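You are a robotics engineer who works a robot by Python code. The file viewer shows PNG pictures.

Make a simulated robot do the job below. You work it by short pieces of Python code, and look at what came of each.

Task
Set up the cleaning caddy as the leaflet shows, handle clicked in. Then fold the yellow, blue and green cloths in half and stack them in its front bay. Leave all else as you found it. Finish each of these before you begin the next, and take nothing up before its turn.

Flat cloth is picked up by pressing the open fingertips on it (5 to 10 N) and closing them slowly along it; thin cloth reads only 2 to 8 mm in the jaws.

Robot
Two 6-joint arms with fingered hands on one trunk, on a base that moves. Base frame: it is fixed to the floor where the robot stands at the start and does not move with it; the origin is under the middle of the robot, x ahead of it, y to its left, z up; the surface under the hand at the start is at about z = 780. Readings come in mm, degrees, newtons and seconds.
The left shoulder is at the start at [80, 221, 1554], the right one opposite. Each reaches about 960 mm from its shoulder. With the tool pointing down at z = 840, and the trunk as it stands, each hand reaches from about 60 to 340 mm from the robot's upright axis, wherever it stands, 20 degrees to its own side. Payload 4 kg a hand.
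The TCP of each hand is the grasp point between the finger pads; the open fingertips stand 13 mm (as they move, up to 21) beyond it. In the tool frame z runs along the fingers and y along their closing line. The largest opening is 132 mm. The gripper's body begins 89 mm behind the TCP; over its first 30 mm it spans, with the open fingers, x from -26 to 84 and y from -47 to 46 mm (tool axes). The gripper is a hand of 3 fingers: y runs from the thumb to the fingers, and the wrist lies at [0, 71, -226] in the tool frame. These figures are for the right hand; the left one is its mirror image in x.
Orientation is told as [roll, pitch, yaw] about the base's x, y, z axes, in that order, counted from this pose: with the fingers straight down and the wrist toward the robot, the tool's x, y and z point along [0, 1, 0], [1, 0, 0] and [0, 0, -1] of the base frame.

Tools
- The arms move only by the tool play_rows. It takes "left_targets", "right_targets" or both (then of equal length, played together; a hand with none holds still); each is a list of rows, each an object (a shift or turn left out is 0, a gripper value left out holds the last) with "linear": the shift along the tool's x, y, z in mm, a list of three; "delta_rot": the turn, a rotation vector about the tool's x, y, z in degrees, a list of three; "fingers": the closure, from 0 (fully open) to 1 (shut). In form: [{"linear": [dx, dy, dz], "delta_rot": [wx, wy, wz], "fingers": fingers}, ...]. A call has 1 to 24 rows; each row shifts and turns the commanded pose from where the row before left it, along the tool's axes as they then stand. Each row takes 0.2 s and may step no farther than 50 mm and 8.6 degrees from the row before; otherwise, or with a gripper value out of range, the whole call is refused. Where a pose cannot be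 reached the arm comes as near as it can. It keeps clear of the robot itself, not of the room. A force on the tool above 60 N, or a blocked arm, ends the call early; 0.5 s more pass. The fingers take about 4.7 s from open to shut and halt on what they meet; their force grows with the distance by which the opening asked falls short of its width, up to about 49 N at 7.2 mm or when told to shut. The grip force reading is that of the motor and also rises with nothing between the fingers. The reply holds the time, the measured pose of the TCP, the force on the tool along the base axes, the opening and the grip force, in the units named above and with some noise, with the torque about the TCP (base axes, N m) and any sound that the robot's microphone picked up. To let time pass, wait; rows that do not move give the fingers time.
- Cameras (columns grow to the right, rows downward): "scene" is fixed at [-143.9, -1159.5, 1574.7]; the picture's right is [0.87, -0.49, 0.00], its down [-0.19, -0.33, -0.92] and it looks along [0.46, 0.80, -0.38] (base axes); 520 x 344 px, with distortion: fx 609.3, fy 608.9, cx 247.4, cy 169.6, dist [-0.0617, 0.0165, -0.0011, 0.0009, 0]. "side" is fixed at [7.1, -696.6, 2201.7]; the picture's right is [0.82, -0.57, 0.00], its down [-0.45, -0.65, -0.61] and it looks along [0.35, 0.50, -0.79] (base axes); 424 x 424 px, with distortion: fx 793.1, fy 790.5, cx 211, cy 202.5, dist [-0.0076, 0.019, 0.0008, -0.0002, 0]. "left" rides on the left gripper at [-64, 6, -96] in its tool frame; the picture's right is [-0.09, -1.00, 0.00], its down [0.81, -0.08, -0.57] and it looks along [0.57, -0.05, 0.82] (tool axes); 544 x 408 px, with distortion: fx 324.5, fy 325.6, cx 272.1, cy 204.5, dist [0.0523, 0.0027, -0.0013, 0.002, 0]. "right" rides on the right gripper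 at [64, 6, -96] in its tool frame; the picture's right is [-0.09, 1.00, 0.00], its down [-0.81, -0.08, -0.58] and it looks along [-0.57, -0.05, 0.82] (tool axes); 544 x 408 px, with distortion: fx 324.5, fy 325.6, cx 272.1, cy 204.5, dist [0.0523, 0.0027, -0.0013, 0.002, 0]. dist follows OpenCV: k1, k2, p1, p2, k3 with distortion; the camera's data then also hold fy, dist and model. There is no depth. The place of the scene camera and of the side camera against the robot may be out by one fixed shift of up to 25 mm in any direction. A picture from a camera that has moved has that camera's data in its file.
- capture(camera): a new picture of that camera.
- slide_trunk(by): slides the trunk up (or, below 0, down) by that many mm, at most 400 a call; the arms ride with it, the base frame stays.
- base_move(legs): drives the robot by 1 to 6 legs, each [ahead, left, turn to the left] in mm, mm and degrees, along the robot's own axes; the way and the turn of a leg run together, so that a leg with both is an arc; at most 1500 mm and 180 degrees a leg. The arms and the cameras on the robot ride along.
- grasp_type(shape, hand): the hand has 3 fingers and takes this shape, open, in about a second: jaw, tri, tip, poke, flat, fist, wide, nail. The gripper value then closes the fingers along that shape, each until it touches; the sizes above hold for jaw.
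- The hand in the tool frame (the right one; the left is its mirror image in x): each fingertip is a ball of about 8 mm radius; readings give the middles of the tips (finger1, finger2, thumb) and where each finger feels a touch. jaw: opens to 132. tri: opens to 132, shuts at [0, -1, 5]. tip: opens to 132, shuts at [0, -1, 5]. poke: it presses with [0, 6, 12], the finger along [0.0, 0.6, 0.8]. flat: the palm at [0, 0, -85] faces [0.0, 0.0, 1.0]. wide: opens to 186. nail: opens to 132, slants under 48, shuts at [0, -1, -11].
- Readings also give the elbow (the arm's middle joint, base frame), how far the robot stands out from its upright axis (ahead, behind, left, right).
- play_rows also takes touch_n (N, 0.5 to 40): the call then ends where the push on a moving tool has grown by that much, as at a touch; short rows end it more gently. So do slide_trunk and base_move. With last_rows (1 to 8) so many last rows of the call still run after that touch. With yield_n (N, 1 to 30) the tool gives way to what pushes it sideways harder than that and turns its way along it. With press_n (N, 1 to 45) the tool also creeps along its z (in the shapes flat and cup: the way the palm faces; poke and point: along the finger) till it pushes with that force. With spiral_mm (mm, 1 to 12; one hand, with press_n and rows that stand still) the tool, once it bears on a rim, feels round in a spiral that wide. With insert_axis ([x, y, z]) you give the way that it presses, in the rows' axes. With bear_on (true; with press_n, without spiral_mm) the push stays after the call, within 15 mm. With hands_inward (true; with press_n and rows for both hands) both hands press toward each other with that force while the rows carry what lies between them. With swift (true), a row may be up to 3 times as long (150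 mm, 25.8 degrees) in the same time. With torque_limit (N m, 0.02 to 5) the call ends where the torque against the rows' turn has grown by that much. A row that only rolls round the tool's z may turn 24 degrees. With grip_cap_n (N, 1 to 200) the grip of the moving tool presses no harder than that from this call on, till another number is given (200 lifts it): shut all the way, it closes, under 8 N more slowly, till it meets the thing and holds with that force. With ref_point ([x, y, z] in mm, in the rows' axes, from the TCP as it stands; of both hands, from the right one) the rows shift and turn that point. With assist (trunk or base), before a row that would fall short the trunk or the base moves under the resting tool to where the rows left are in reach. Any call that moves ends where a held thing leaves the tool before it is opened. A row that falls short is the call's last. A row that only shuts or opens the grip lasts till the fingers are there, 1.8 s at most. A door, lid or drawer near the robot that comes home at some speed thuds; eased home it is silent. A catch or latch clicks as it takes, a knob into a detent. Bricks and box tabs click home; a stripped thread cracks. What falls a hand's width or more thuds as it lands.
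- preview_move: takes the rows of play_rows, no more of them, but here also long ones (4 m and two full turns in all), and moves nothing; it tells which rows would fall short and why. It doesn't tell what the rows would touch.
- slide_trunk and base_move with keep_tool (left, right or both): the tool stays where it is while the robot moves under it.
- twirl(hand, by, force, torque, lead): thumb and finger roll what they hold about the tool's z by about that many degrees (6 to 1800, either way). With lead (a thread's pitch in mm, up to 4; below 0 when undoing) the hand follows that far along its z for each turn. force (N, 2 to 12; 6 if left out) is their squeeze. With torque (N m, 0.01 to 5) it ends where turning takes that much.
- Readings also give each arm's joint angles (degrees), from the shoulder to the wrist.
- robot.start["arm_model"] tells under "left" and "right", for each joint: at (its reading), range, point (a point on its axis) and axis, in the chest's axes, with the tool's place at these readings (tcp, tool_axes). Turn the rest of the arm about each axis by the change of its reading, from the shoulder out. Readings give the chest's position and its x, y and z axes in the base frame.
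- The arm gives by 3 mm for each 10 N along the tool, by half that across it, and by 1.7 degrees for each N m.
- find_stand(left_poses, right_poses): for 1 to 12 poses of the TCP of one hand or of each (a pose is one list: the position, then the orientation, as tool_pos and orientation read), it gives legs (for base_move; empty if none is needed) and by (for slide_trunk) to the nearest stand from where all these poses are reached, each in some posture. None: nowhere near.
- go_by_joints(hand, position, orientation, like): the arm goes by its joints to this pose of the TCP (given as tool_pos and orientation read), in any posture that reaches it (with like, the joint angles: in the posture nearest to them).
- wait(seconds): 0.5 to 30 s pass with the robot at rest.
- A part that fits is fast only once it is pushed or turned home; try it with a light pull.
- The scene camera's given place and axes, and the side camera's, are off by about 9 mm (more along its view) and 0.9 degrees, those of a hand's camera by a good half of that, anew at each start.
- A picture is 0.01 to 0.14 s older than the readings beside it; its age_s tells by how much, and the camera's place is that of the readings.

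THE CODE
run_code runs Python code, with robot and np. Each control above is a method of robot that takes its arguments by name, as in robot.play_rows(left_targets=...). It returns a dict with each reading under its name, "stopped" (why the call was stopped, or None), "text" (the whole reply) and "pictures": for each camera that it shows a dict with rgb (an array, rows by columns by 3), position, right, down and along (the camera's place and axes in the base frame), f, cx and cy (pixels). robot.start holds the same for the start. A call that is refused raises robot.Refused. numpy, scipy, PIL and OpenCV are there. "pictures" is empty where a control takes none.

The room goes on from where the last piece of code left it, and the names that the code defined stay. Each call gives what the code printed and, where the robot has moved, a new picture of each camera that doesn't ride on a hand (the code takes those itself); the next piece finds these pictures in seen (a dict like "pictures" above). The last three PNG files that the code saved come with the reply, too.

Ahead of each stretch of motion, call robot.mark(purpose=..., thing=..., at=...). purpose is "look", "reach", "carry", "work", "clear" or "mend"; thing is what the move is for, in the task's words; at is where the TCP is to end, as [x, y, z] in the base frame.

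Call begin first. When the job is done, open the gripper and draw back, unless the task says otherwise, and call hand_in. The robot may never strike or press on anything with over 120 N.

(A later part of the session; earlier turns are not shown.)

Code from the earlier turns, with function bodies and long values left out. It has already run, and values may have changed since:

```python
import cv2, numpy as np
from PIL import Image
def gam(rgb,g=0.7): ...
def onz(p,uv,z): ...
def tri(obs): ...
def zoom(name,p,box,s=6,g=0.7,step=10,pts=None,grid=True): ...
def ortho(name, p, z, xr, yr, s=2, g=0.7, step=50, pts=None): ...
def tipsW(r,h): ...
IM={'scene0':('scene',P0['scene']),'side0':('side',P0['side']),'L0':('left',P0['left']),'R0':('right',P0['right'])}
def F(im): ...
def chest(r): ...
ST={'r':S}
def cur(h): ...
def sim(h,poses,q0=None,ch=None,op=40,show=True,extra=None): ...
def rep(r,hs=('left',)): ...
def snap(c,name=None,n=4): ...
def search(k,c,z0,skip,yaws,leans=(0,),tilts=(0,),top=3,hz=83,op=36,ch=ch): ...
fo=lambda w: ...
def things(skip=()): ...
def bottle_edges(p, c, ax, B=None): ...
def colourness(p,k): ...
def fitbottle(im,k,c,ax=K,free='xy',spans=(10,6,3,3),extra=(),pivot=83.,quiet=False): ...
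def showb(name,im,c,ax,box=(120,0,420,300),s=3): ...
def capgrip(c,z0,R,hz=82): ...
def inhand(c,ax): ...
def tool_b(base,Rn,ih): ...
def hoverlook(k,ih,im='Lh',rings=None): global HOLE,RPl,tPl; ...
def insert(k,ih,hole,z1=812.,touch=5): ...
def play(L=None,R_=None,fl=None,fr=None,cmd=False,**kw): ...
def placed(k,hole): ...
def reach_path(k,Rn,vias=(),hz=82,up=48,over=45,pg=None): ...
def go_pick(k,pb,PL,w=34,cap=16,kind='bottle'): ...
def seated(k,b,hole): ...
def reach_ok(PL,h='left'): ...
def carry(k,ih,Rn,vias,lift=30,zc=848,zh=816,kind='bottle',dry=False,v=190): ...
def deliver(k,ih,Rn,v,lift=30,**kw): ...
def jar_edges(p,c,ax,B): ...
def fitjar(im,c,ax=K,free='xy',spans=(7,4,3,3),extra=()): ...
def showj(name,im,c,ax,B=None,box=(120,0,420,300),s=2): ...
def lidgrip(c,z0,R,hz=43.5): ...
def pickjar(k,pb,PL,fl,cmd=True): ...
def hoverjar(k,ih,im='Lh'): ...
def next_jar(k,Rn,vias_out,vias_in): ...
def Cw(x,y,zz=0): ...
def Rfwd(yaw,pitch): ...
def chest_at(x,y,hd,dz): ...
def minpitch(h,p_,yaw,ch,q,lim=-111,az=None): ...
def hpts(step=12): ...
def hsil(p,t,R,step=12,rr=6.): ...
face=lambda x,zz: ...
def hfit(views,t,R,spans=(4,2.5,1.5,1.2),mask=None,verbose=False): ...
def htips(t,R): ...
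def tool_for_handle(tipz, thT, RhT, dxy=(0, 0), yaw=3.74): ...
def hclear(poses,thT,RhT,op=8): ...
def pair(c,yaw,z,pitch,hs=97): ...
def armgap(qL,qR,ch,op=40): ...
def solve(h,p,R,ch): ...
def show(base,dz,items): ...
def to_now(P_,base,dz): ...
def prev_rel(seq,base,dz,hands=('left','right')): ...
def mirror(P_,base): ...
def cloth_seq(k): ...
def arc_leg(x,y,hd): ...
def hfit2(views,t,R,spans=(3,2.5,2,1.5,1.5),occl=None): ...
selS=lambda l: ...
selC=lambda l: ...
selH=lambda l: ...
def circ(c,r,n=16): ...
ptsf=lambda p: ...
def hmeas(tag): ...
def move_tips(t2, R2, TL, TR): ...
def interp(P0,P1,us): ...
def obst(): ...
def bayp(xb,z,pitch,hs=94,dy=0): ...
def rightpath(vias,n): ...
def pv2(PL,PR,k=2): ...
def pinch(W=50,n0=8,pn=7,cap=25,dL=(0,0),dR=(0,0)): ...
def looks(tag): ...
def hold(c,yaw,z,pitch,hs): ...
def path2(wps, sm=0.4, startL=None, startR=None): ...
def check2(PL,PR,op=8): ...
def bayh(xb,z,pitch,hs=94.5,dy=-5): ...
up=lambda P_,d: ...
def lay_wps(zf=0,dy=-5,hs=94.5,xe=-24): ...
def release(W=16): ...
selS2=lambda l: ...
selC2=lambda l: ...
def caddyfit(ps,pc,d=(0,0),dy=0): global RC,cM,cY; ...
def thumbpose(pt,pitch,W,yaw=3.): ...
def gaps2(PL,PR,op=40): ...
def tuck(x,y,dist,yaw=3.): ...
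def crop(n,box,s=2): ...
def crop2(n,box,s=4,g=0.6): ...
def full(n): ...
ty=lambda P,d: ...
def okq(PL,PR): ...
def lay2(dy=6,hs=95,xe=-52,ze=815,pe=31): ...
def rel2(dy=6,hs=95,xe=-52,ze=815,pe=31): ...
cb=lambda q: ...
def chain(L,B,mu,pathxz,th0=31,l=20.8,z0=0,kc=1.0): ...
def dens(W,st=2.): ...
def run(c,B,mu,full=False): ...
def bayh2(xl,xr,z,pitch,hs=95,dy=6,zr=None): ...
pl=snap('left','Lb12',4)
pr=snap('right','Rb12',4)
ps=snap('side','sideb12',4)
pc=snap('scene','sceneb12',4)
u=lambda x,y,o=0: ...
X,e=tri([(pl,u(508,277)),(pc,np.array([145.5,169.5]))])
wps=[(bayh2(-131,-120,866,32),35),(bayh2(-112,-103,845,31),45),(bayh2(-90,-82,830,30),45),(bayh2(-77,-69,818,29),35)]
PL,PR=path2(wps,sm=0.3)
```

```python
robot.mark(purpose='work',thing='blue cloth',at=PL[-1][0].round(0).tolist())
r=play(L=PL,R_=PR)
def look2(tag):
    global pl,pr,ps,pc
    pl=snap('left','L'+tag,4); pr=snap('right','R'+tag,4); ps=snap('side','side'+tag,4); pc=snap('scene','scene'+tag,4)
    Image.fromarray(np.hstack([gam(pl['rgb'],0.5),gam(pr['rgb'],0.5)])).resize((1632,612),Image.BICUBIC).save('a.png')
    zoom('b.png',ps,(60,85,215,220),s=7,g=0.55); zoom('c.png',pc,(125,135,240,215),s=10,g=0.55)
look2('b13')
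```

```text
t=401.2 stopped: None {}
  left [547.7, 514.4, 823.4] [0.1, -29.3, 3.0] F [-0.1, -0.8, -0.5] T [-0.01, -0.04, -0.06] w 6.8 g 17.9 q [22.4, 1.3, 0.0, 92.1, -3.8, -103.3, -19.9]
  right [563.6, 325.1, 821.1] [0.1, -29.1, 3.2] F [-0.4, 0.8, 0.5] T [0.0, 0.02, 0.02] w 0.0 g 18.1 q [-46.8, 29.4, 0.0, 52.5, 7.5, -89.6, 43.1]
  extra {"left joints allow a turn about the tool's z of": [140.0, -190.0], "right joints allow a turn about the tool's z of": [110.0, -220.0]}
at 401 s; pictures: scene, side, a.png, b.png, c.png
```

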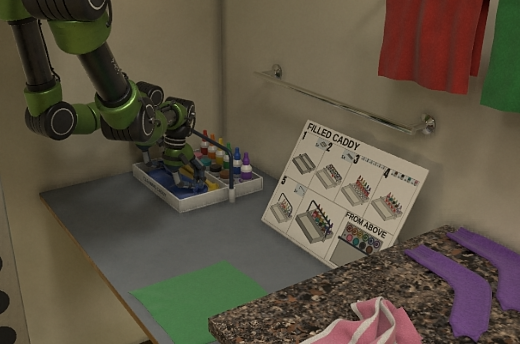

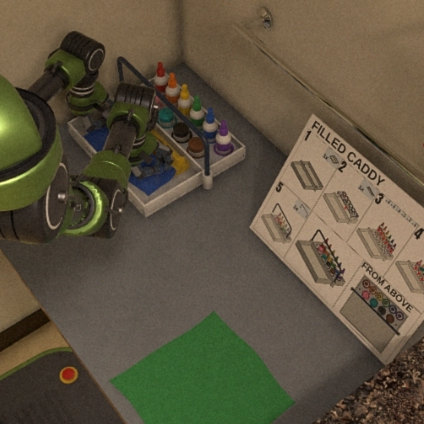

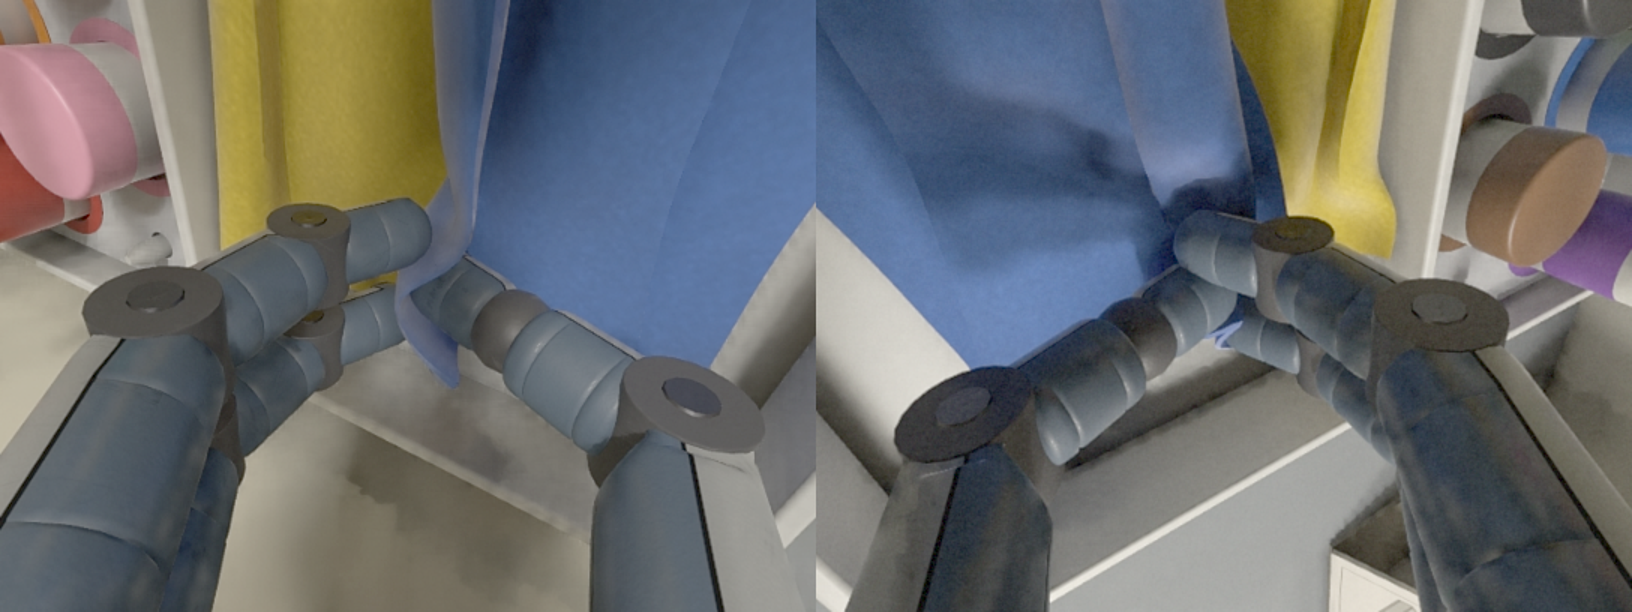

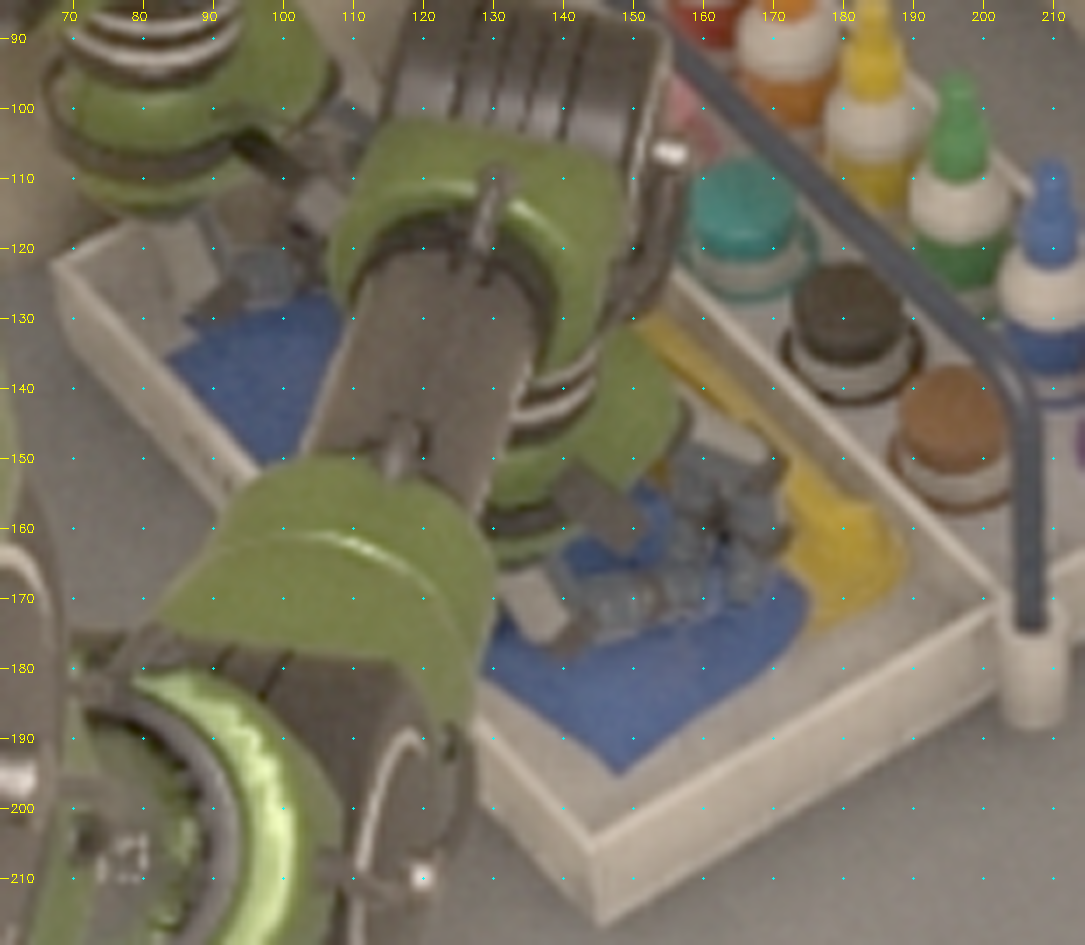

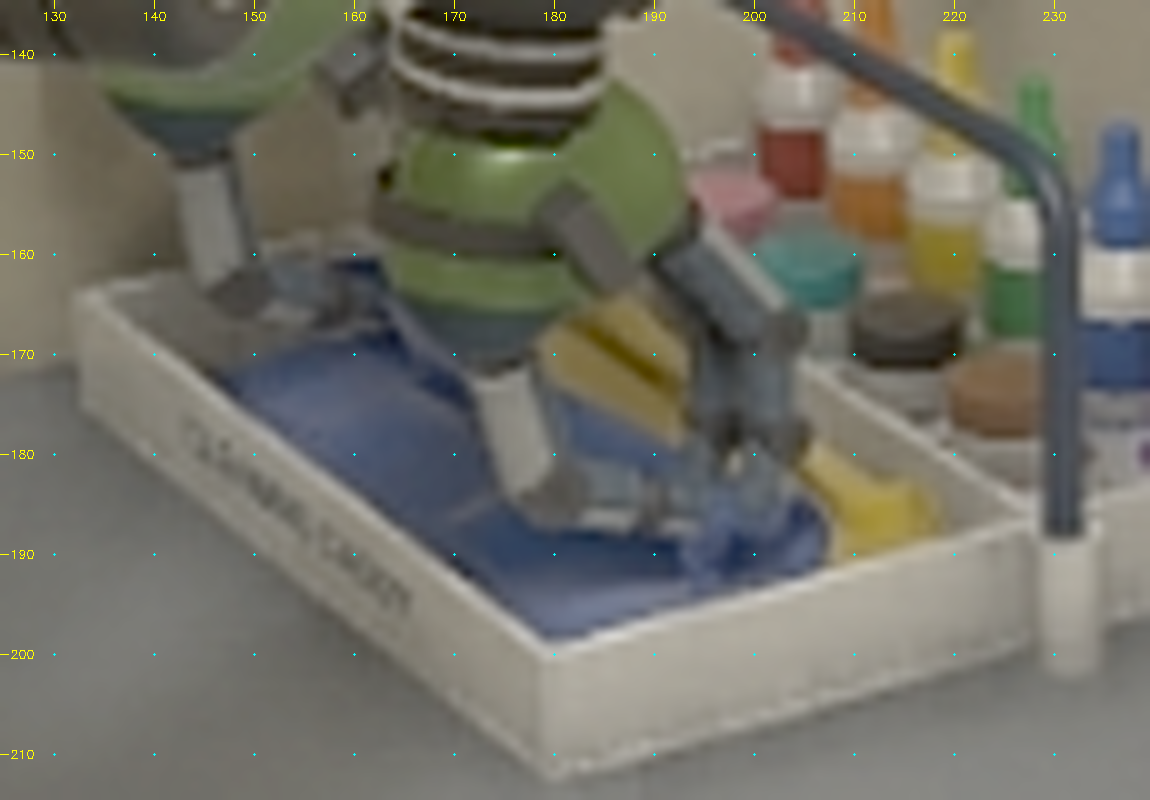

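```python
print('L upper',[cb(onz(pl,u(*q),797)) for q in[(652,290),(680,170),(750,0)]])
print('L lower',[cb(onz(pl,u(*q),790)) for q in[(712,365),(815,205)]])
print('R upper',[cb(onz(pr,u(*q,816),797)) for q in[(938,272),(900,160),(818,35)]])
print('R lower',[cb(onz(pr,u(*q,816),790)) for q in[(968,362),(818,205)]],cb(onz(ps,np.array([147.7,195.3]),790)))
# release: open while easing forward and up; thumb topples the ridge
for fw,up1 in((22,8),(26,10),(30,10)):
    wps=[(bayh2(-75,-67,820,29),6),(bayh2(-75+fw,-67+fw*0.8,820+up1,29),32),(bayh2(-75+fw-4,-67+fw*0.8-4,845,31),50),(bayh2(-100,-96,875,34),90)]
    PL,PR=path2(wps,sm=0.2); print(fw,up1,len(PL)); sim('left',PL,op=26,extra=obst()); sim('right',PR,op=26,extra=obst())
```

```text
L upper [array([-128.,   97.,  797.]), array([-123.,   70.,  797.]), array([-122.,   42.,  797.])]
L lower [array([-147.,  115.,  790.]), array([-147.,   73.,  790.])]
R upper [array([-124.,  -73.,  797.]), array([-121.,  -50.,  797.]), array([-123.,  -30.,  797.])]
R lower [array([-128., -101.,  790.]), array([-137.,  -56.,  790.])] [-129. -120.  790.]
22 8 13
left 13 rows; ik err 0.2 end [  25.   -4.  106.   -2. -108.  -22.] min [  21.   -4.   89.   -4. -108.  -22.] max [  25.    5.  106.   -2. -103.  -19.] 
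    [(13, 'front', 'fing', 0), (19, 'handle', 'fing', 8), (23, 'rear', 'fing', 6), (29, 'lwall', 'wrist', 4)]
right 13 rows; ik err 0.1 end [-50.  22.  72.   4. -99.  48.] min [-50.  22.  48.   4. -99.  42.] max [-45.  33.  72.   8. -89.  48.] 
    [(17, 'front', 'fing', 0), (20, 'handle', 'fing', 8), (21, 'rear', 'fing', 6), (44, 'sides', 'fing', 0)]
26 10 13
left 13 rows; ik err 0.2 end [  25.   -4.  106.   -2. -108.  -22.] min [  21.   -4.   88.   -4. -108.  -22.] max [  25.    6.  106.   -2. -103.  -19.] 
    [(13, 'front', 'fing', 0), (16, 'handle', 'fing', 8), (22, 'rear', 'fing', 6), (29, 'lwall', 'wrist', 4)]
right 13 rows; ik err 0.2 end [-50.  22.  72.   4. -99.  48.] min [-50.  22.  48.   4. -99.  42.] max [-45.  33.  72.   8. -89.  48.] 
    [(17, 'front', 'fing', 0), (18, 'handle', 'fing', 8), (20, 'rear', 'fing', 6), (44, 'sides', 'fing', 0)]
30 10 14
left 14 rows; ik err 0.2 end [  25.   -4.  106.   -2. -108.  -22.] min [  21.   -4.   88.   -4. -108.  -22.] max [  25.    6.  106.   -2. -103.  -19.] 
    [(13, 'front', 'fing', 0), (13, 'handle', 'fing', 9), (18, 'rear', 'fing', 7), (29, 'lwall', 'wrist', 4)]
right 14 rows; ik err 0.2 end [-50.  22.  72.   4. -99.  48.] min [-50.  22.  47.   4. -99.  41.] max [-45.  34.  72.   8. -89.  48.] 
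    [(15, 'handle', 'fing', 9), (17, 'front', 'fing', 0), (17, 'rear', 'fing', 7), (44, 'sides', 'fing', 0)]
at 401 s; pictures: none, as the robot has not moved
```

```python
wps=[(bayh2(-73,-65,822,29),9),(bayh2(-47,-42,829,29),32),(bayh2(-52,-47,846,31),45),(bayh2(-100,-96,878,34),90)]
PL,PR=path2(wps,sm=0.2); print(len(PL))
if check2(PL,PR,op=26):
    robot.mark(purpose='clear',thing='blue cloth',at=PL[-1][0].round(0).tolist())
    r=play(L=PL,R_=PR,fl=fo(26),fr=fo(26))
look2('b14')
```

```text
14
left 14 rows; ik err 0.2 end [  25.   -4.  107.   -2. -108.  -22.] min [  21.   -4.   88.   -4. -108.  -22.] max [  25.    6.  107.   -2. -103.  -19.] 
    [(13, 'front', 'fing', 0), (15, 'handle', 'fing', 9), (19, 'rear', 'fing', 7), (29, 'lwall', 'wrist', 4)]
right 14 rows; ik err 0.3 end [-50.  22.  73.   4. -99.  48.] min [-50.  22.  46.   4. -99.  41.] max [-45.  34.  73.   8. -88.  48.] 
    [(15, 'handle', 'fing', 9), (16, 'rear', 'fing', 7), (17, 'front', 'fing', 0), (44, 'sides', 'fing', 0)]
preview: ['every row is in reach']
t=404.5 stopped: None {}
  left [525.2, 512.3, 883.3] [0.2, -33.8, 3.0] F [0.2, -0.3, -0.9] T [-0.01, 0.01, -0.08] w 25.9 g 0.1 q [24.4, -4.2, 0.0, 107.2, -2.5, -108.6, -22.1]
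  right [535.8, 323.1, 881.2] [0.1, -33.9, 3.3] F [-0.2, 0.7, -0.2] T [-0.05, -0.01, -0.04] w 27.1 g 0.0 q [-50.3, 21.6, 0.0, 74.0, 4.6, -99.6, 47.6]
  extra {"left joints allow a turn about the tool's z of": [140.0, -190.0], "right joints allow a turn about the tool's z of": [120.0, -230.0]}
at 404 s; pictures: scene, side, a.png, b.png, c.png
```

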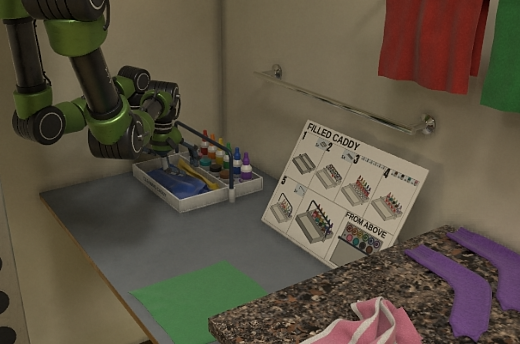

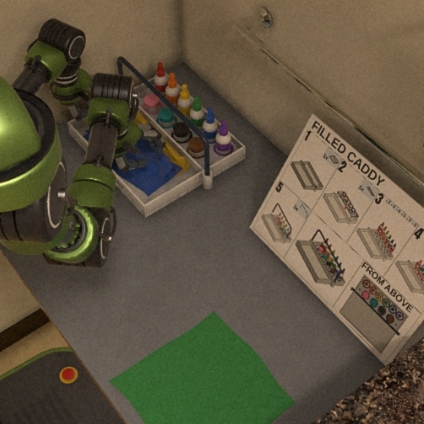

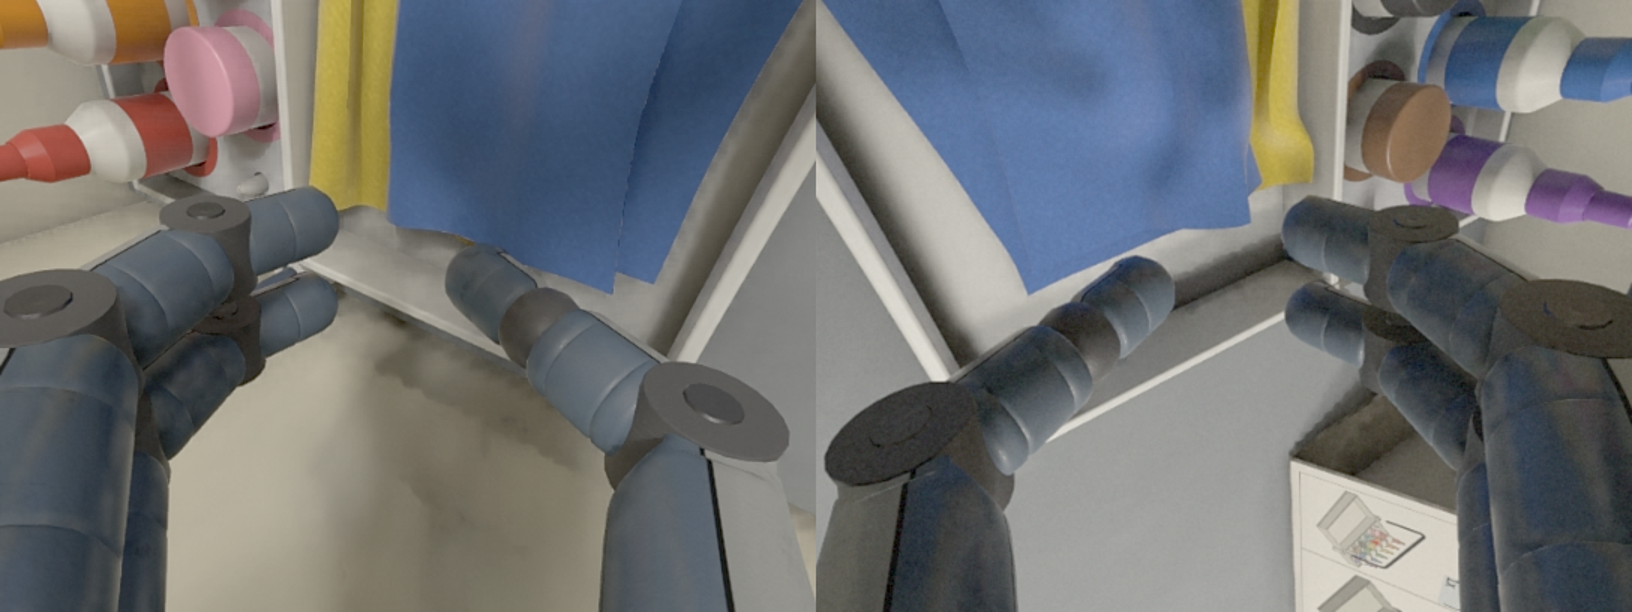

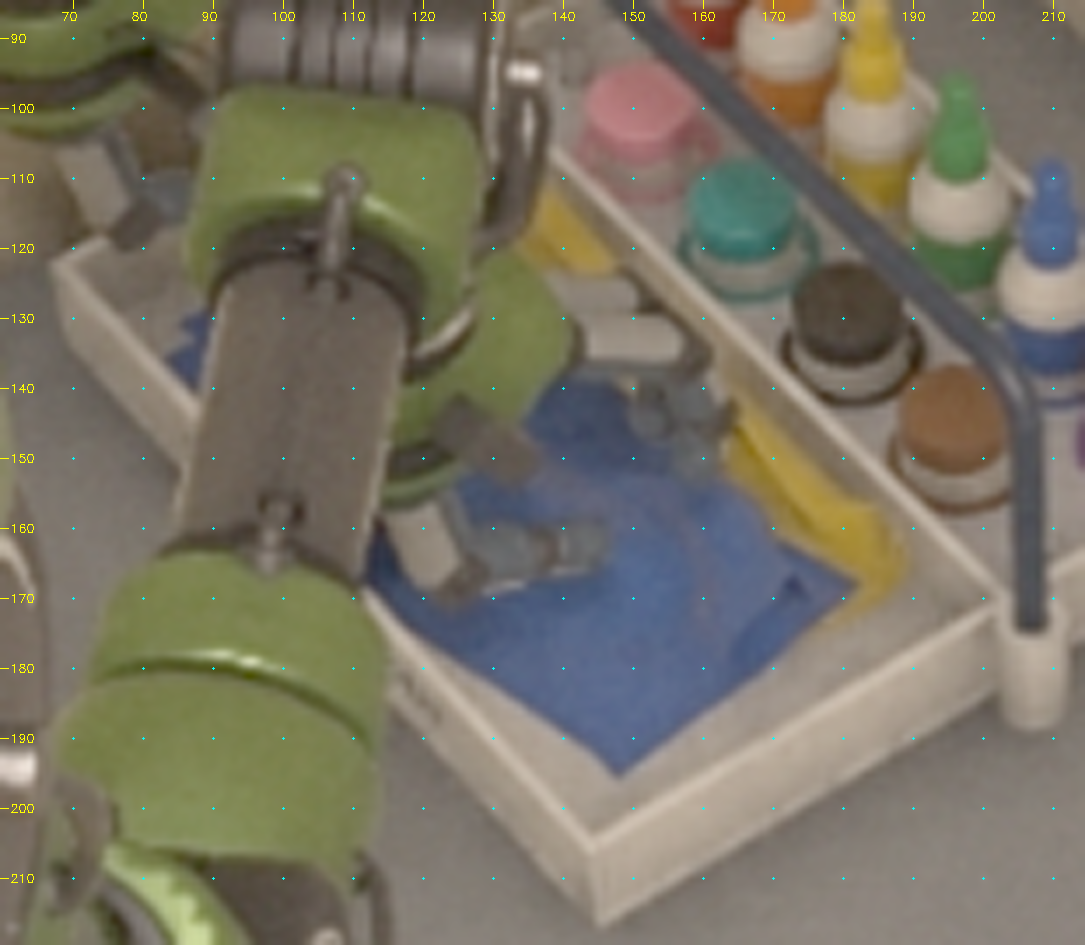

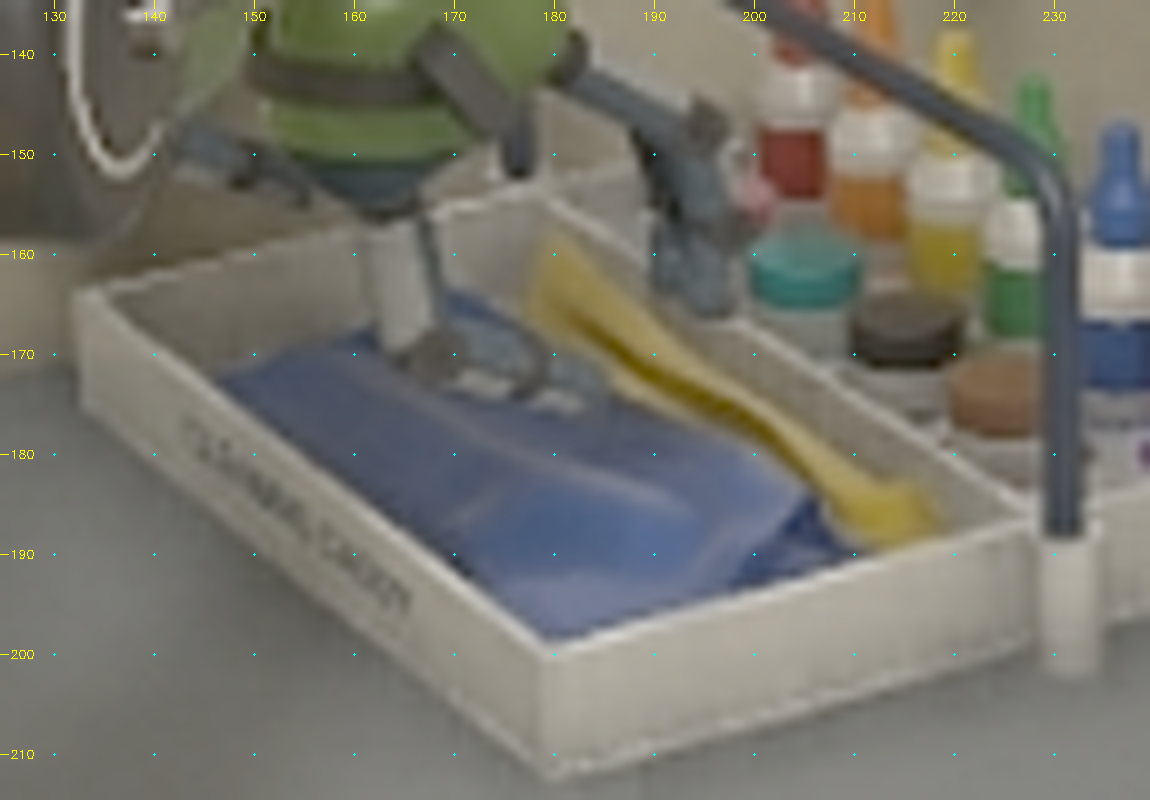

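```python
print('L upper/lower/fold',cb(onz(pl,u(613,293),795)),cb(onz(pl,u(655,283),790)),cb(onz(pl,u(388,222),803)),cb(onz(pl,u(398,10),803)))
print('R upper/fold',cb(onz(pr,u(1028,295,816),793)),cb(onz(pr,u(1250,225,816),800)),cb(onz(pr,u(1245,10,816),803)))
i0=ortho(None,ps,782,(170,540),(-340,20),s=2,step=25); i1=ortho(None,pc,782,(170,540),(-340,20),s=2,step=25)
Image.fromarray(np.hstack([i0,i1])).save('a.png')
prb=F('Rb0'); ortho('b.png',prb,782,(170,540),(-340,20),s=2,step=25,g=0.5)
print([k for k in IM if k.startswith('side')][:8])
Image.fromarray(np.hstack([gam(ps['rgb'],0.6)[:344],gam(pc['rgb'],0.6)])).resize((1888,688),Image.BICUBIC).save('c.png')
```

```text
L upper/lower/fold [-137.  132.  795.] [-148.  125.  790.] [-42. 133. 803.] [-40.  56. 803.]
R upper/fold [-129. -118.  793.] [ -33. -121.  800.] [-31. -41. 803.]
['side0', 'side1', 'sideT', 'side2', 'side3', 'side4', 'side5', 'side6']
at 404 s; pictures: a.png, b.png, c.png
```

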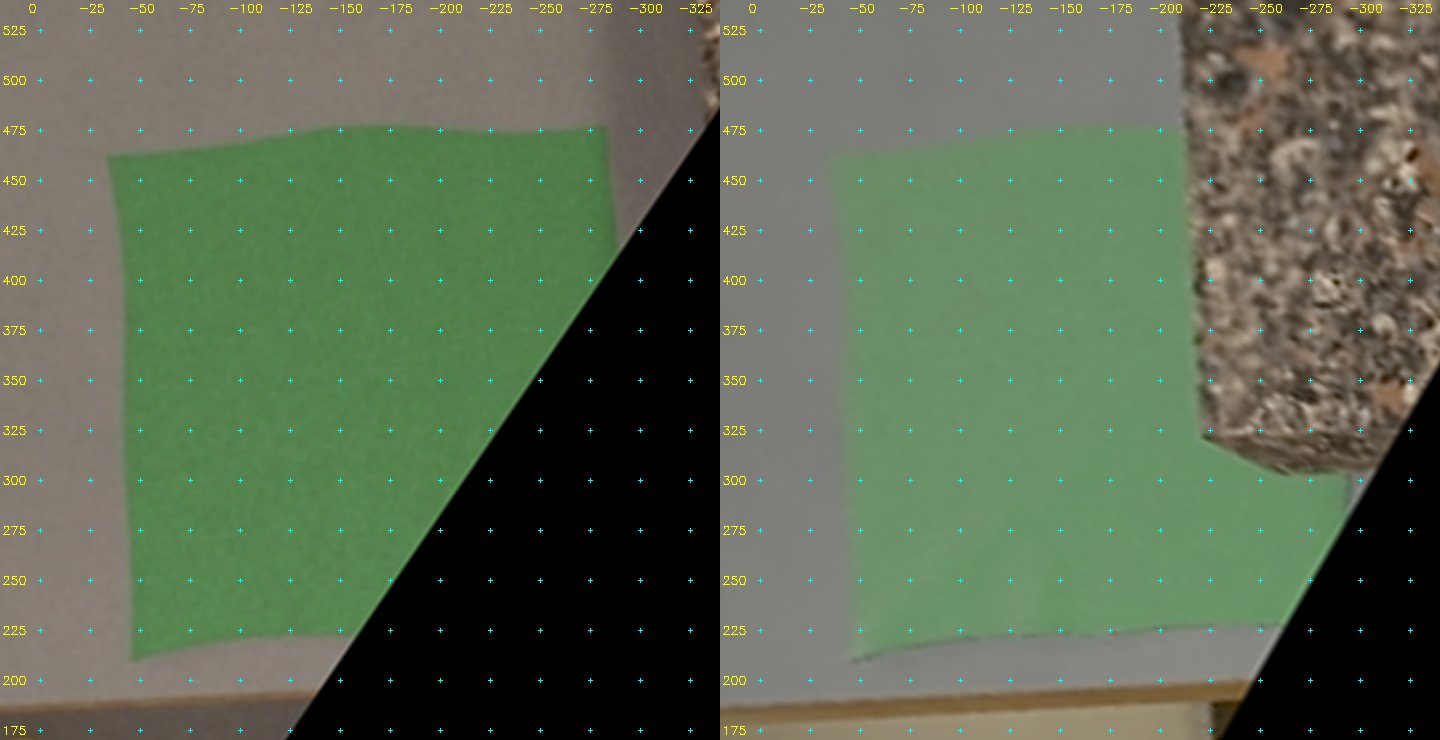

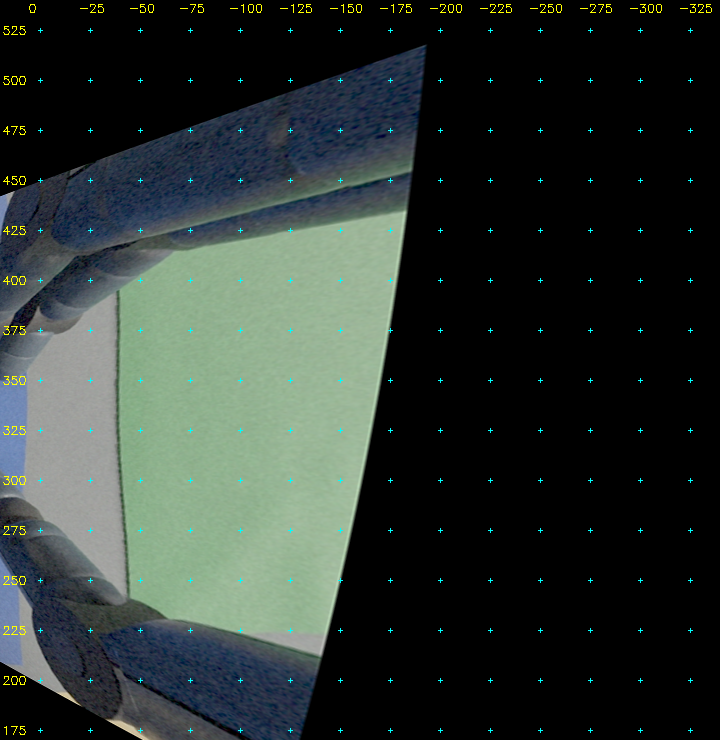

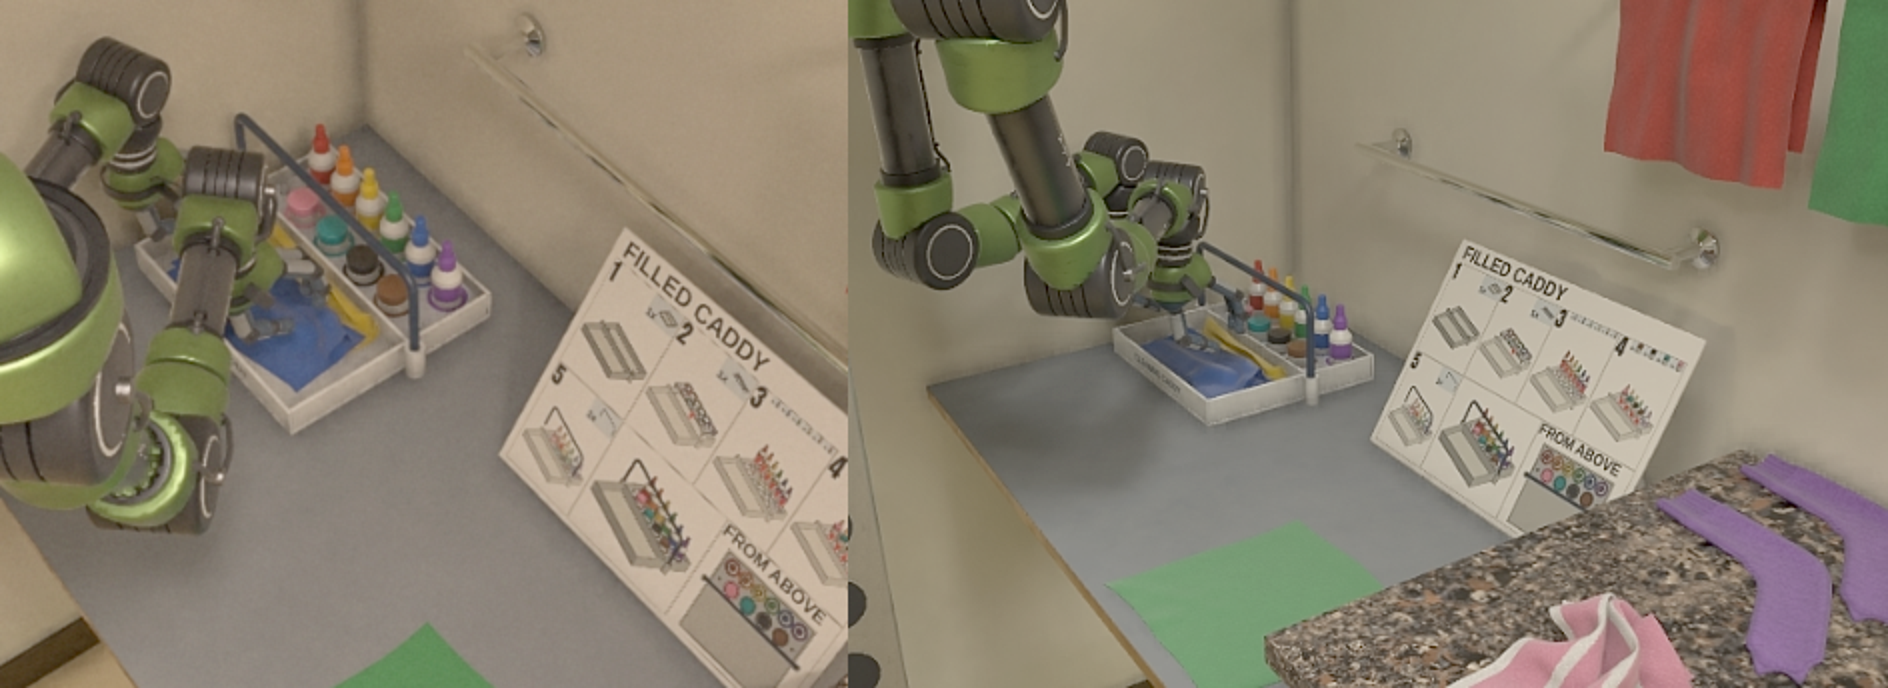

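```python
pl=snap('left','Lb14',8); pr=snap('right','Rb14',8); ps=snap('side','sideb14',8); pc=snap('scene','sceneb14',8)
def enh(p,box,s,name,lo=1,hi=99):
    im=p['rgb'][box[1]:box[3],box[0]:box[2]].astype(float); a_,b_=np.percentile(im,[lo,hi]); q=dict(p); R_=np.clip((p['rgb'].astype(float)-a_)/(b_-a_),0,1)*255
    q['rgb']=R_.astype(np.uint8); zoom(name,q,box,s=s,g=0.8,step=10 if s<12 else 5)
enh(pr,(130,40,350,210),6,'a.png'); enh(pl,(190,40,450,210),5,'b.png',hi=90); enh(pc,(165,165,225,202),20,'c.png',hi=80)
```

```text
at 404 s; pictures: a.png, b.png, c.png
```

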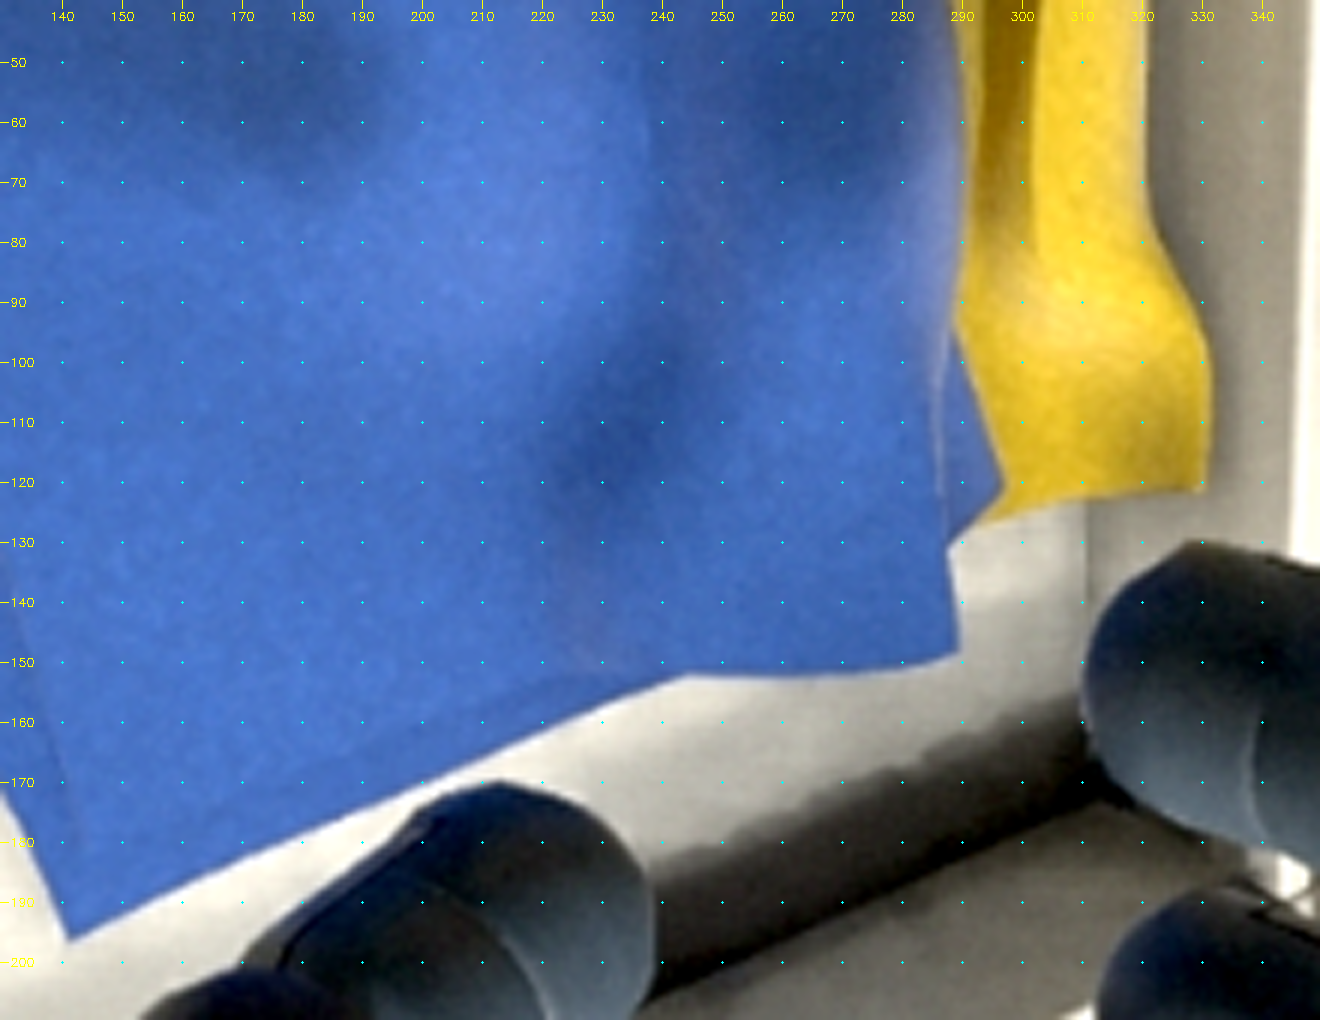

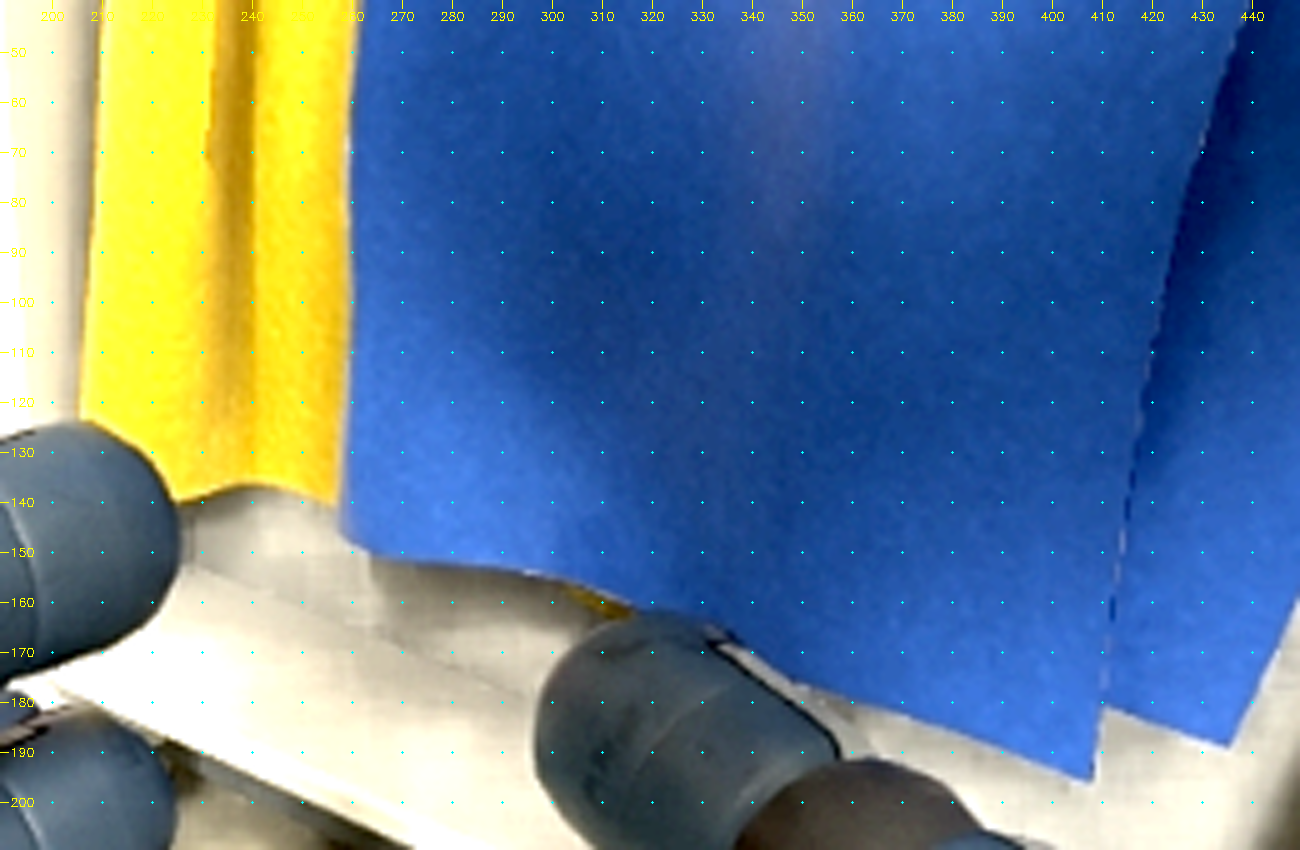

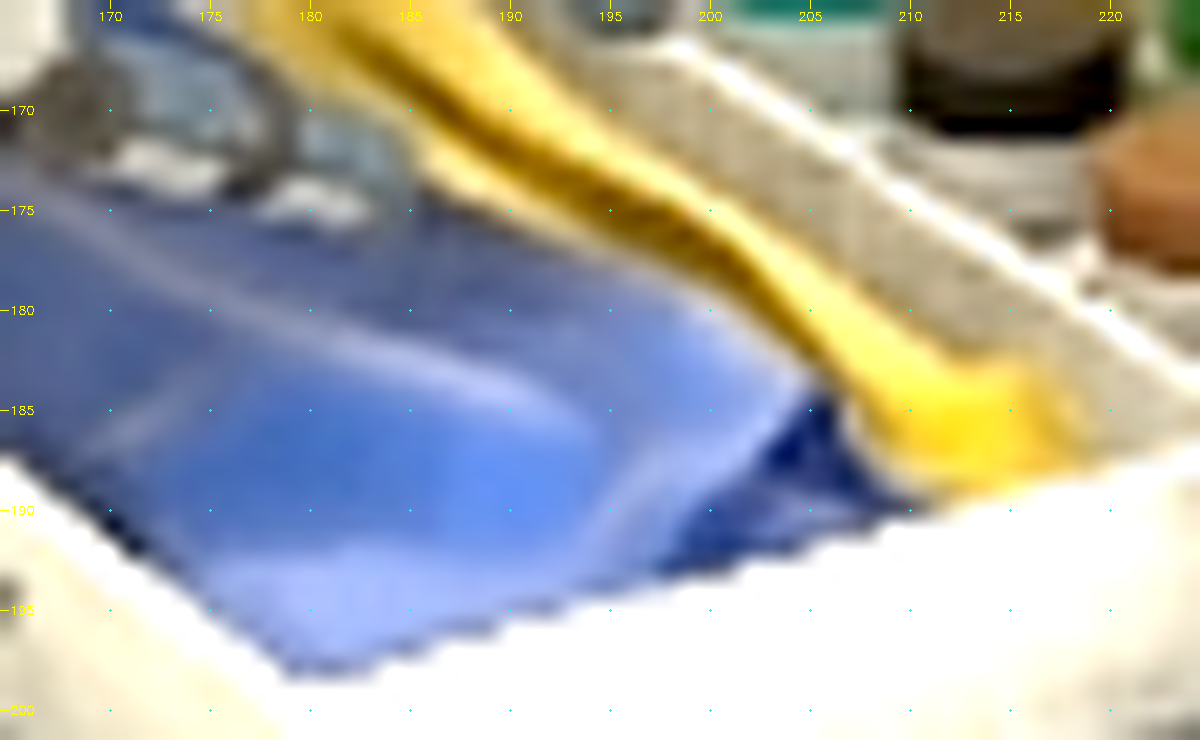

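```python
GC=np.array([345.0,-166.5]); GY=3.0
def green_wps(): return [(pair((455,345),3,947,30,95),130),(pair((390,110),3,905,18,95),260),(pair((352,-130),3,840,5.5,94.5),240),(pair(GC,GY,815,1.5,94),110),(pair(GC,GY,802,0.6,94),45)]
ch=chest(ST['r'])
for DT in(70,60):
    sL=(cur('left')[0]+[0,0,DT],cur('left')[1]); sR=(cur('right')[0]+[0,0,DT],cur('right')[1])
    PL,PR=path2(green_wps(),sm=0.45,startL=sL,startR=sR)
    print(DT,len(PL),okq(up(PL,DT),up(PR,DT)))
    chL=(ch[0]+[0,0,DT],ch[1])
    for h,P_ in(('left',PL),('right',PR)): sim(h,P_,ch=chL,op=57,extra=obst())
    print(gaps2(up(PL,DT),up(PR,DT),op=57))
```

```text
70 20 ['right hand would fall short: row 11, 12, 13 (row 11: joint 5 at its end (1 is at the shoulder); short by 24.0 mm and 2.0 degrees; another posture of t']
left 20 rows; ik err 0.1 end [-58.  29.  35.  34. -87.  52.] min [ -58.  -19.   35.   -3. -114.  -22.] max [ 24.  29. 118.  34. -87.  59.] 
    [(36, 'lwall', 'wrist', 0), (62, 'handle', 'fing', 0), (95, 'front', 'fing', 2), (95, 'sides', 'fing', 9)]
right 20 rows; ik err 13.5 end [  32.   -5.   82.  -23. -110.  -36.] min [ -50.  -18.   74.  -23. -115.  -37.] max [  32.   21.  111.   10. -100.   49.] 
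    [(45, 'counter', 'palm', 19), (61, 'handle', 'fing', 0), (94, 'front', 'fing', 2), (96, 'sides', 'fing', 3)]
[12, 12, 12, 12, 12, 12, 12, 12, 12, 11, 11, 12, 13, 13, 11, 11, 10, 10, 10, 10]
60 20 ['left hand would fall short: row 14, 15 (row 14: the arm would meet the other arm; short by 3.0 mm and 0.0 degrees; no clear posture reaches the last p', 'right hand would fall short: row 10, 11, 12, 13, 14, 15 (row 10: joint 5 at its end (1 is at the shoulder); short by 42.0 mm and 2.0 degrees; another ']
left 20 rows; ik err 3.6 end [-58.  27.  40.  34. -90.  54.] min [ -58.  -19.   40.   -3. -115.  -22.] max [ 24.  27. 119.  34. -90.  59.] 
    [(36, 'lwall', 'wrist', 0), (58, 'handle', 'fing', 0), (90, 'front', 'fing', 1), (95, 'sides', 'fing', 9)]
right 20 rows; ik err 22.8 end [  32.   -5.   84.  -23. -111.  -37.] min [ -50.  -18.   74.  -23. -115.  -37.] max [  32.   21.  113.   10. -100.   49.] 
    [(45, 'counter', 'palm', 19), (57, 'handle', 'fing', 0), (88, 'front', 'fing', 1), (93, 'sides', 'fing', 3)]
[12, 12, 12, 12, 12, 12, 12, 12, 10, 10, 11, 13, 14, 14, 13, 11, 10, 10, 10, 10]
at 404 s; pictures: scene, side
```

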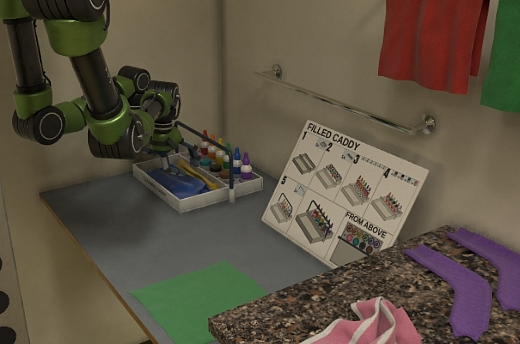

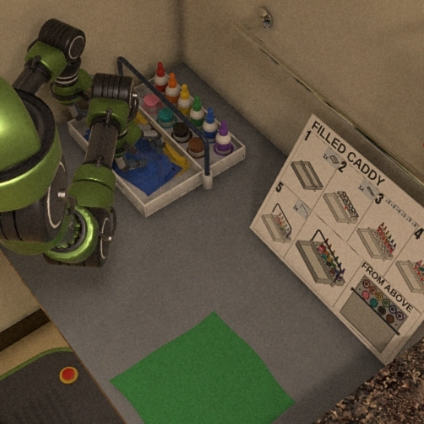

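```python
def green_wps(): return [(pair((455,345),3,945,31,96),130),(pair((392,110),3,893,22,97),260),(pair((355,-125),3,836,9,96),240),(pair(GC,GY,815,2.5,94.5),110),(pair(GC,GY,802,0.6,94),45)]
DT=70
sL=(cur('left')[0]+[0,0,DT],cur('left')[1]); sR=(cur('right')[0]+[0,0,DT],cur('right')[1])
PL,PR=path2(green_wps(),sm=0.45,startL=sL,startR=sR); bad=okq(up(PL,DT),up(PR,DT)); print(len(PL),bad)
chL=(ch[0]+[0,0,DT],ch[1])
for h,P_ in(('left',PL),('right',PR)): sim(h,P_,ch=chL,op=57,extra=obst())
if not bad:
    robot.mark(purpose='reach',thing='green cloth',at=PL[-1][0].round(0).tolist())
    r=rep(robot.slide_trunk(by=DT),('left','right'))
    PL,PR=path2(green_wps(),sm=0.45); bad=okq(PL,PR); print(bad)
    if not bad and not r['stopped']:
        f=[fo(26)]*3+[fo(57)]*(len(PL)-3)
        r=play(L=PL,R_=PR,fl=f,fr=f)
        print(tipsW(r,'left').round(1),tipsW(r,'right').round(1))
        pl=snap('left','Lg0',3); pr=snap('right','Rg0',3); ps=snap('side','sideg0',6); pc=snap('scene','sceneg0',6)
        i0=ortho(None,pl,782,(190,500),(-190,0),s=2.5,step=25,pts=tipsW(r,'left')); i1=ortho(None,pr,782,(190,500),(-350,-160),s=2.5,step=25,pts=tipsW(r,'right'),g=0.5)
        Image.fromarray(np.hstack([i0,i1])).save('a.png')
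        zoom('b.png',ps,(60,85,215,220),s=7,g=0.55); zoom('c.png',pc,(125,135,240,215),s=10,g=0.55)
```

```text
20 []
left 20 rows; ik err 0.1 end [-58.  29.  35.  34. -87.  52.] min [ -58.  -20.   35.   -3. -110.  -22.] max [ 24.  29. 118.  34. -87.  59.] 
    [(36, 'lwall', 'wrist', 0), (62, 'handle', 'fing', 0), (87, 'front', 'fing', 9), (87, 'sides', 'fing', 9)]
right 20 rows; ik err 0.1 end [  32.   -5.   82.  -23. -110.  -36.] min [ -50.  -20.   74.  -23. -112.  -37.] max [  32.   21.  111.    8. -100.   49.] 
    [(45, 'counter', 'palm', 19), (61, 'handle', 'fing', 0), (93, 'front', 'fing', 2), (94, 'sides', 'fing', 3)]
t=405.8 stopped: None {}
  left [525.6, 512.9, 952.3] [0.2, -33.8, 3.0] F [-0.2, 0.2, -1.0] T [-0.09, -0.06, -0.11] w 25.9 g 0.0 q [24.5, -4.1, 0.0, 107.0, -2.6, -108.5, -22.1]
  right [535.5, 322.6, 950.7] [0.1, -33.8, 3.3] F [0.0, 0.8, 0.1] T [-0.08, 0.04, -0.03] w 27.1 g 0.0 q [-50.3, 21.5, 0.0, 74.0, 4.6, -99.6, 47.6]
[]
Traceback (most recent call last):
  File "code197", line 13, in <module>
    r=play(L=PL,R_=PR,fl=f,fr=f)
  File "code56", line 7, in play
    for v in a.values(): assert max(np.linalg.norm(r['linear']) for r in v)<49.8 and max(np.linalg.norm(r['delta_rot']) for r in v)<8.55,'row too long'
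                                ^^^^^^^^^^^^^^^^^^^^^^^^^^^^^^^^^^^^^^^^^^^^^^^^^^^^^^^^^^^^^^^^^^^^^^^^^^^^^^^^^^^^^^^^^^^^^^^^^^^^^^^^
AssertionError: row too long
at 406 s; pictures: scene, side
```

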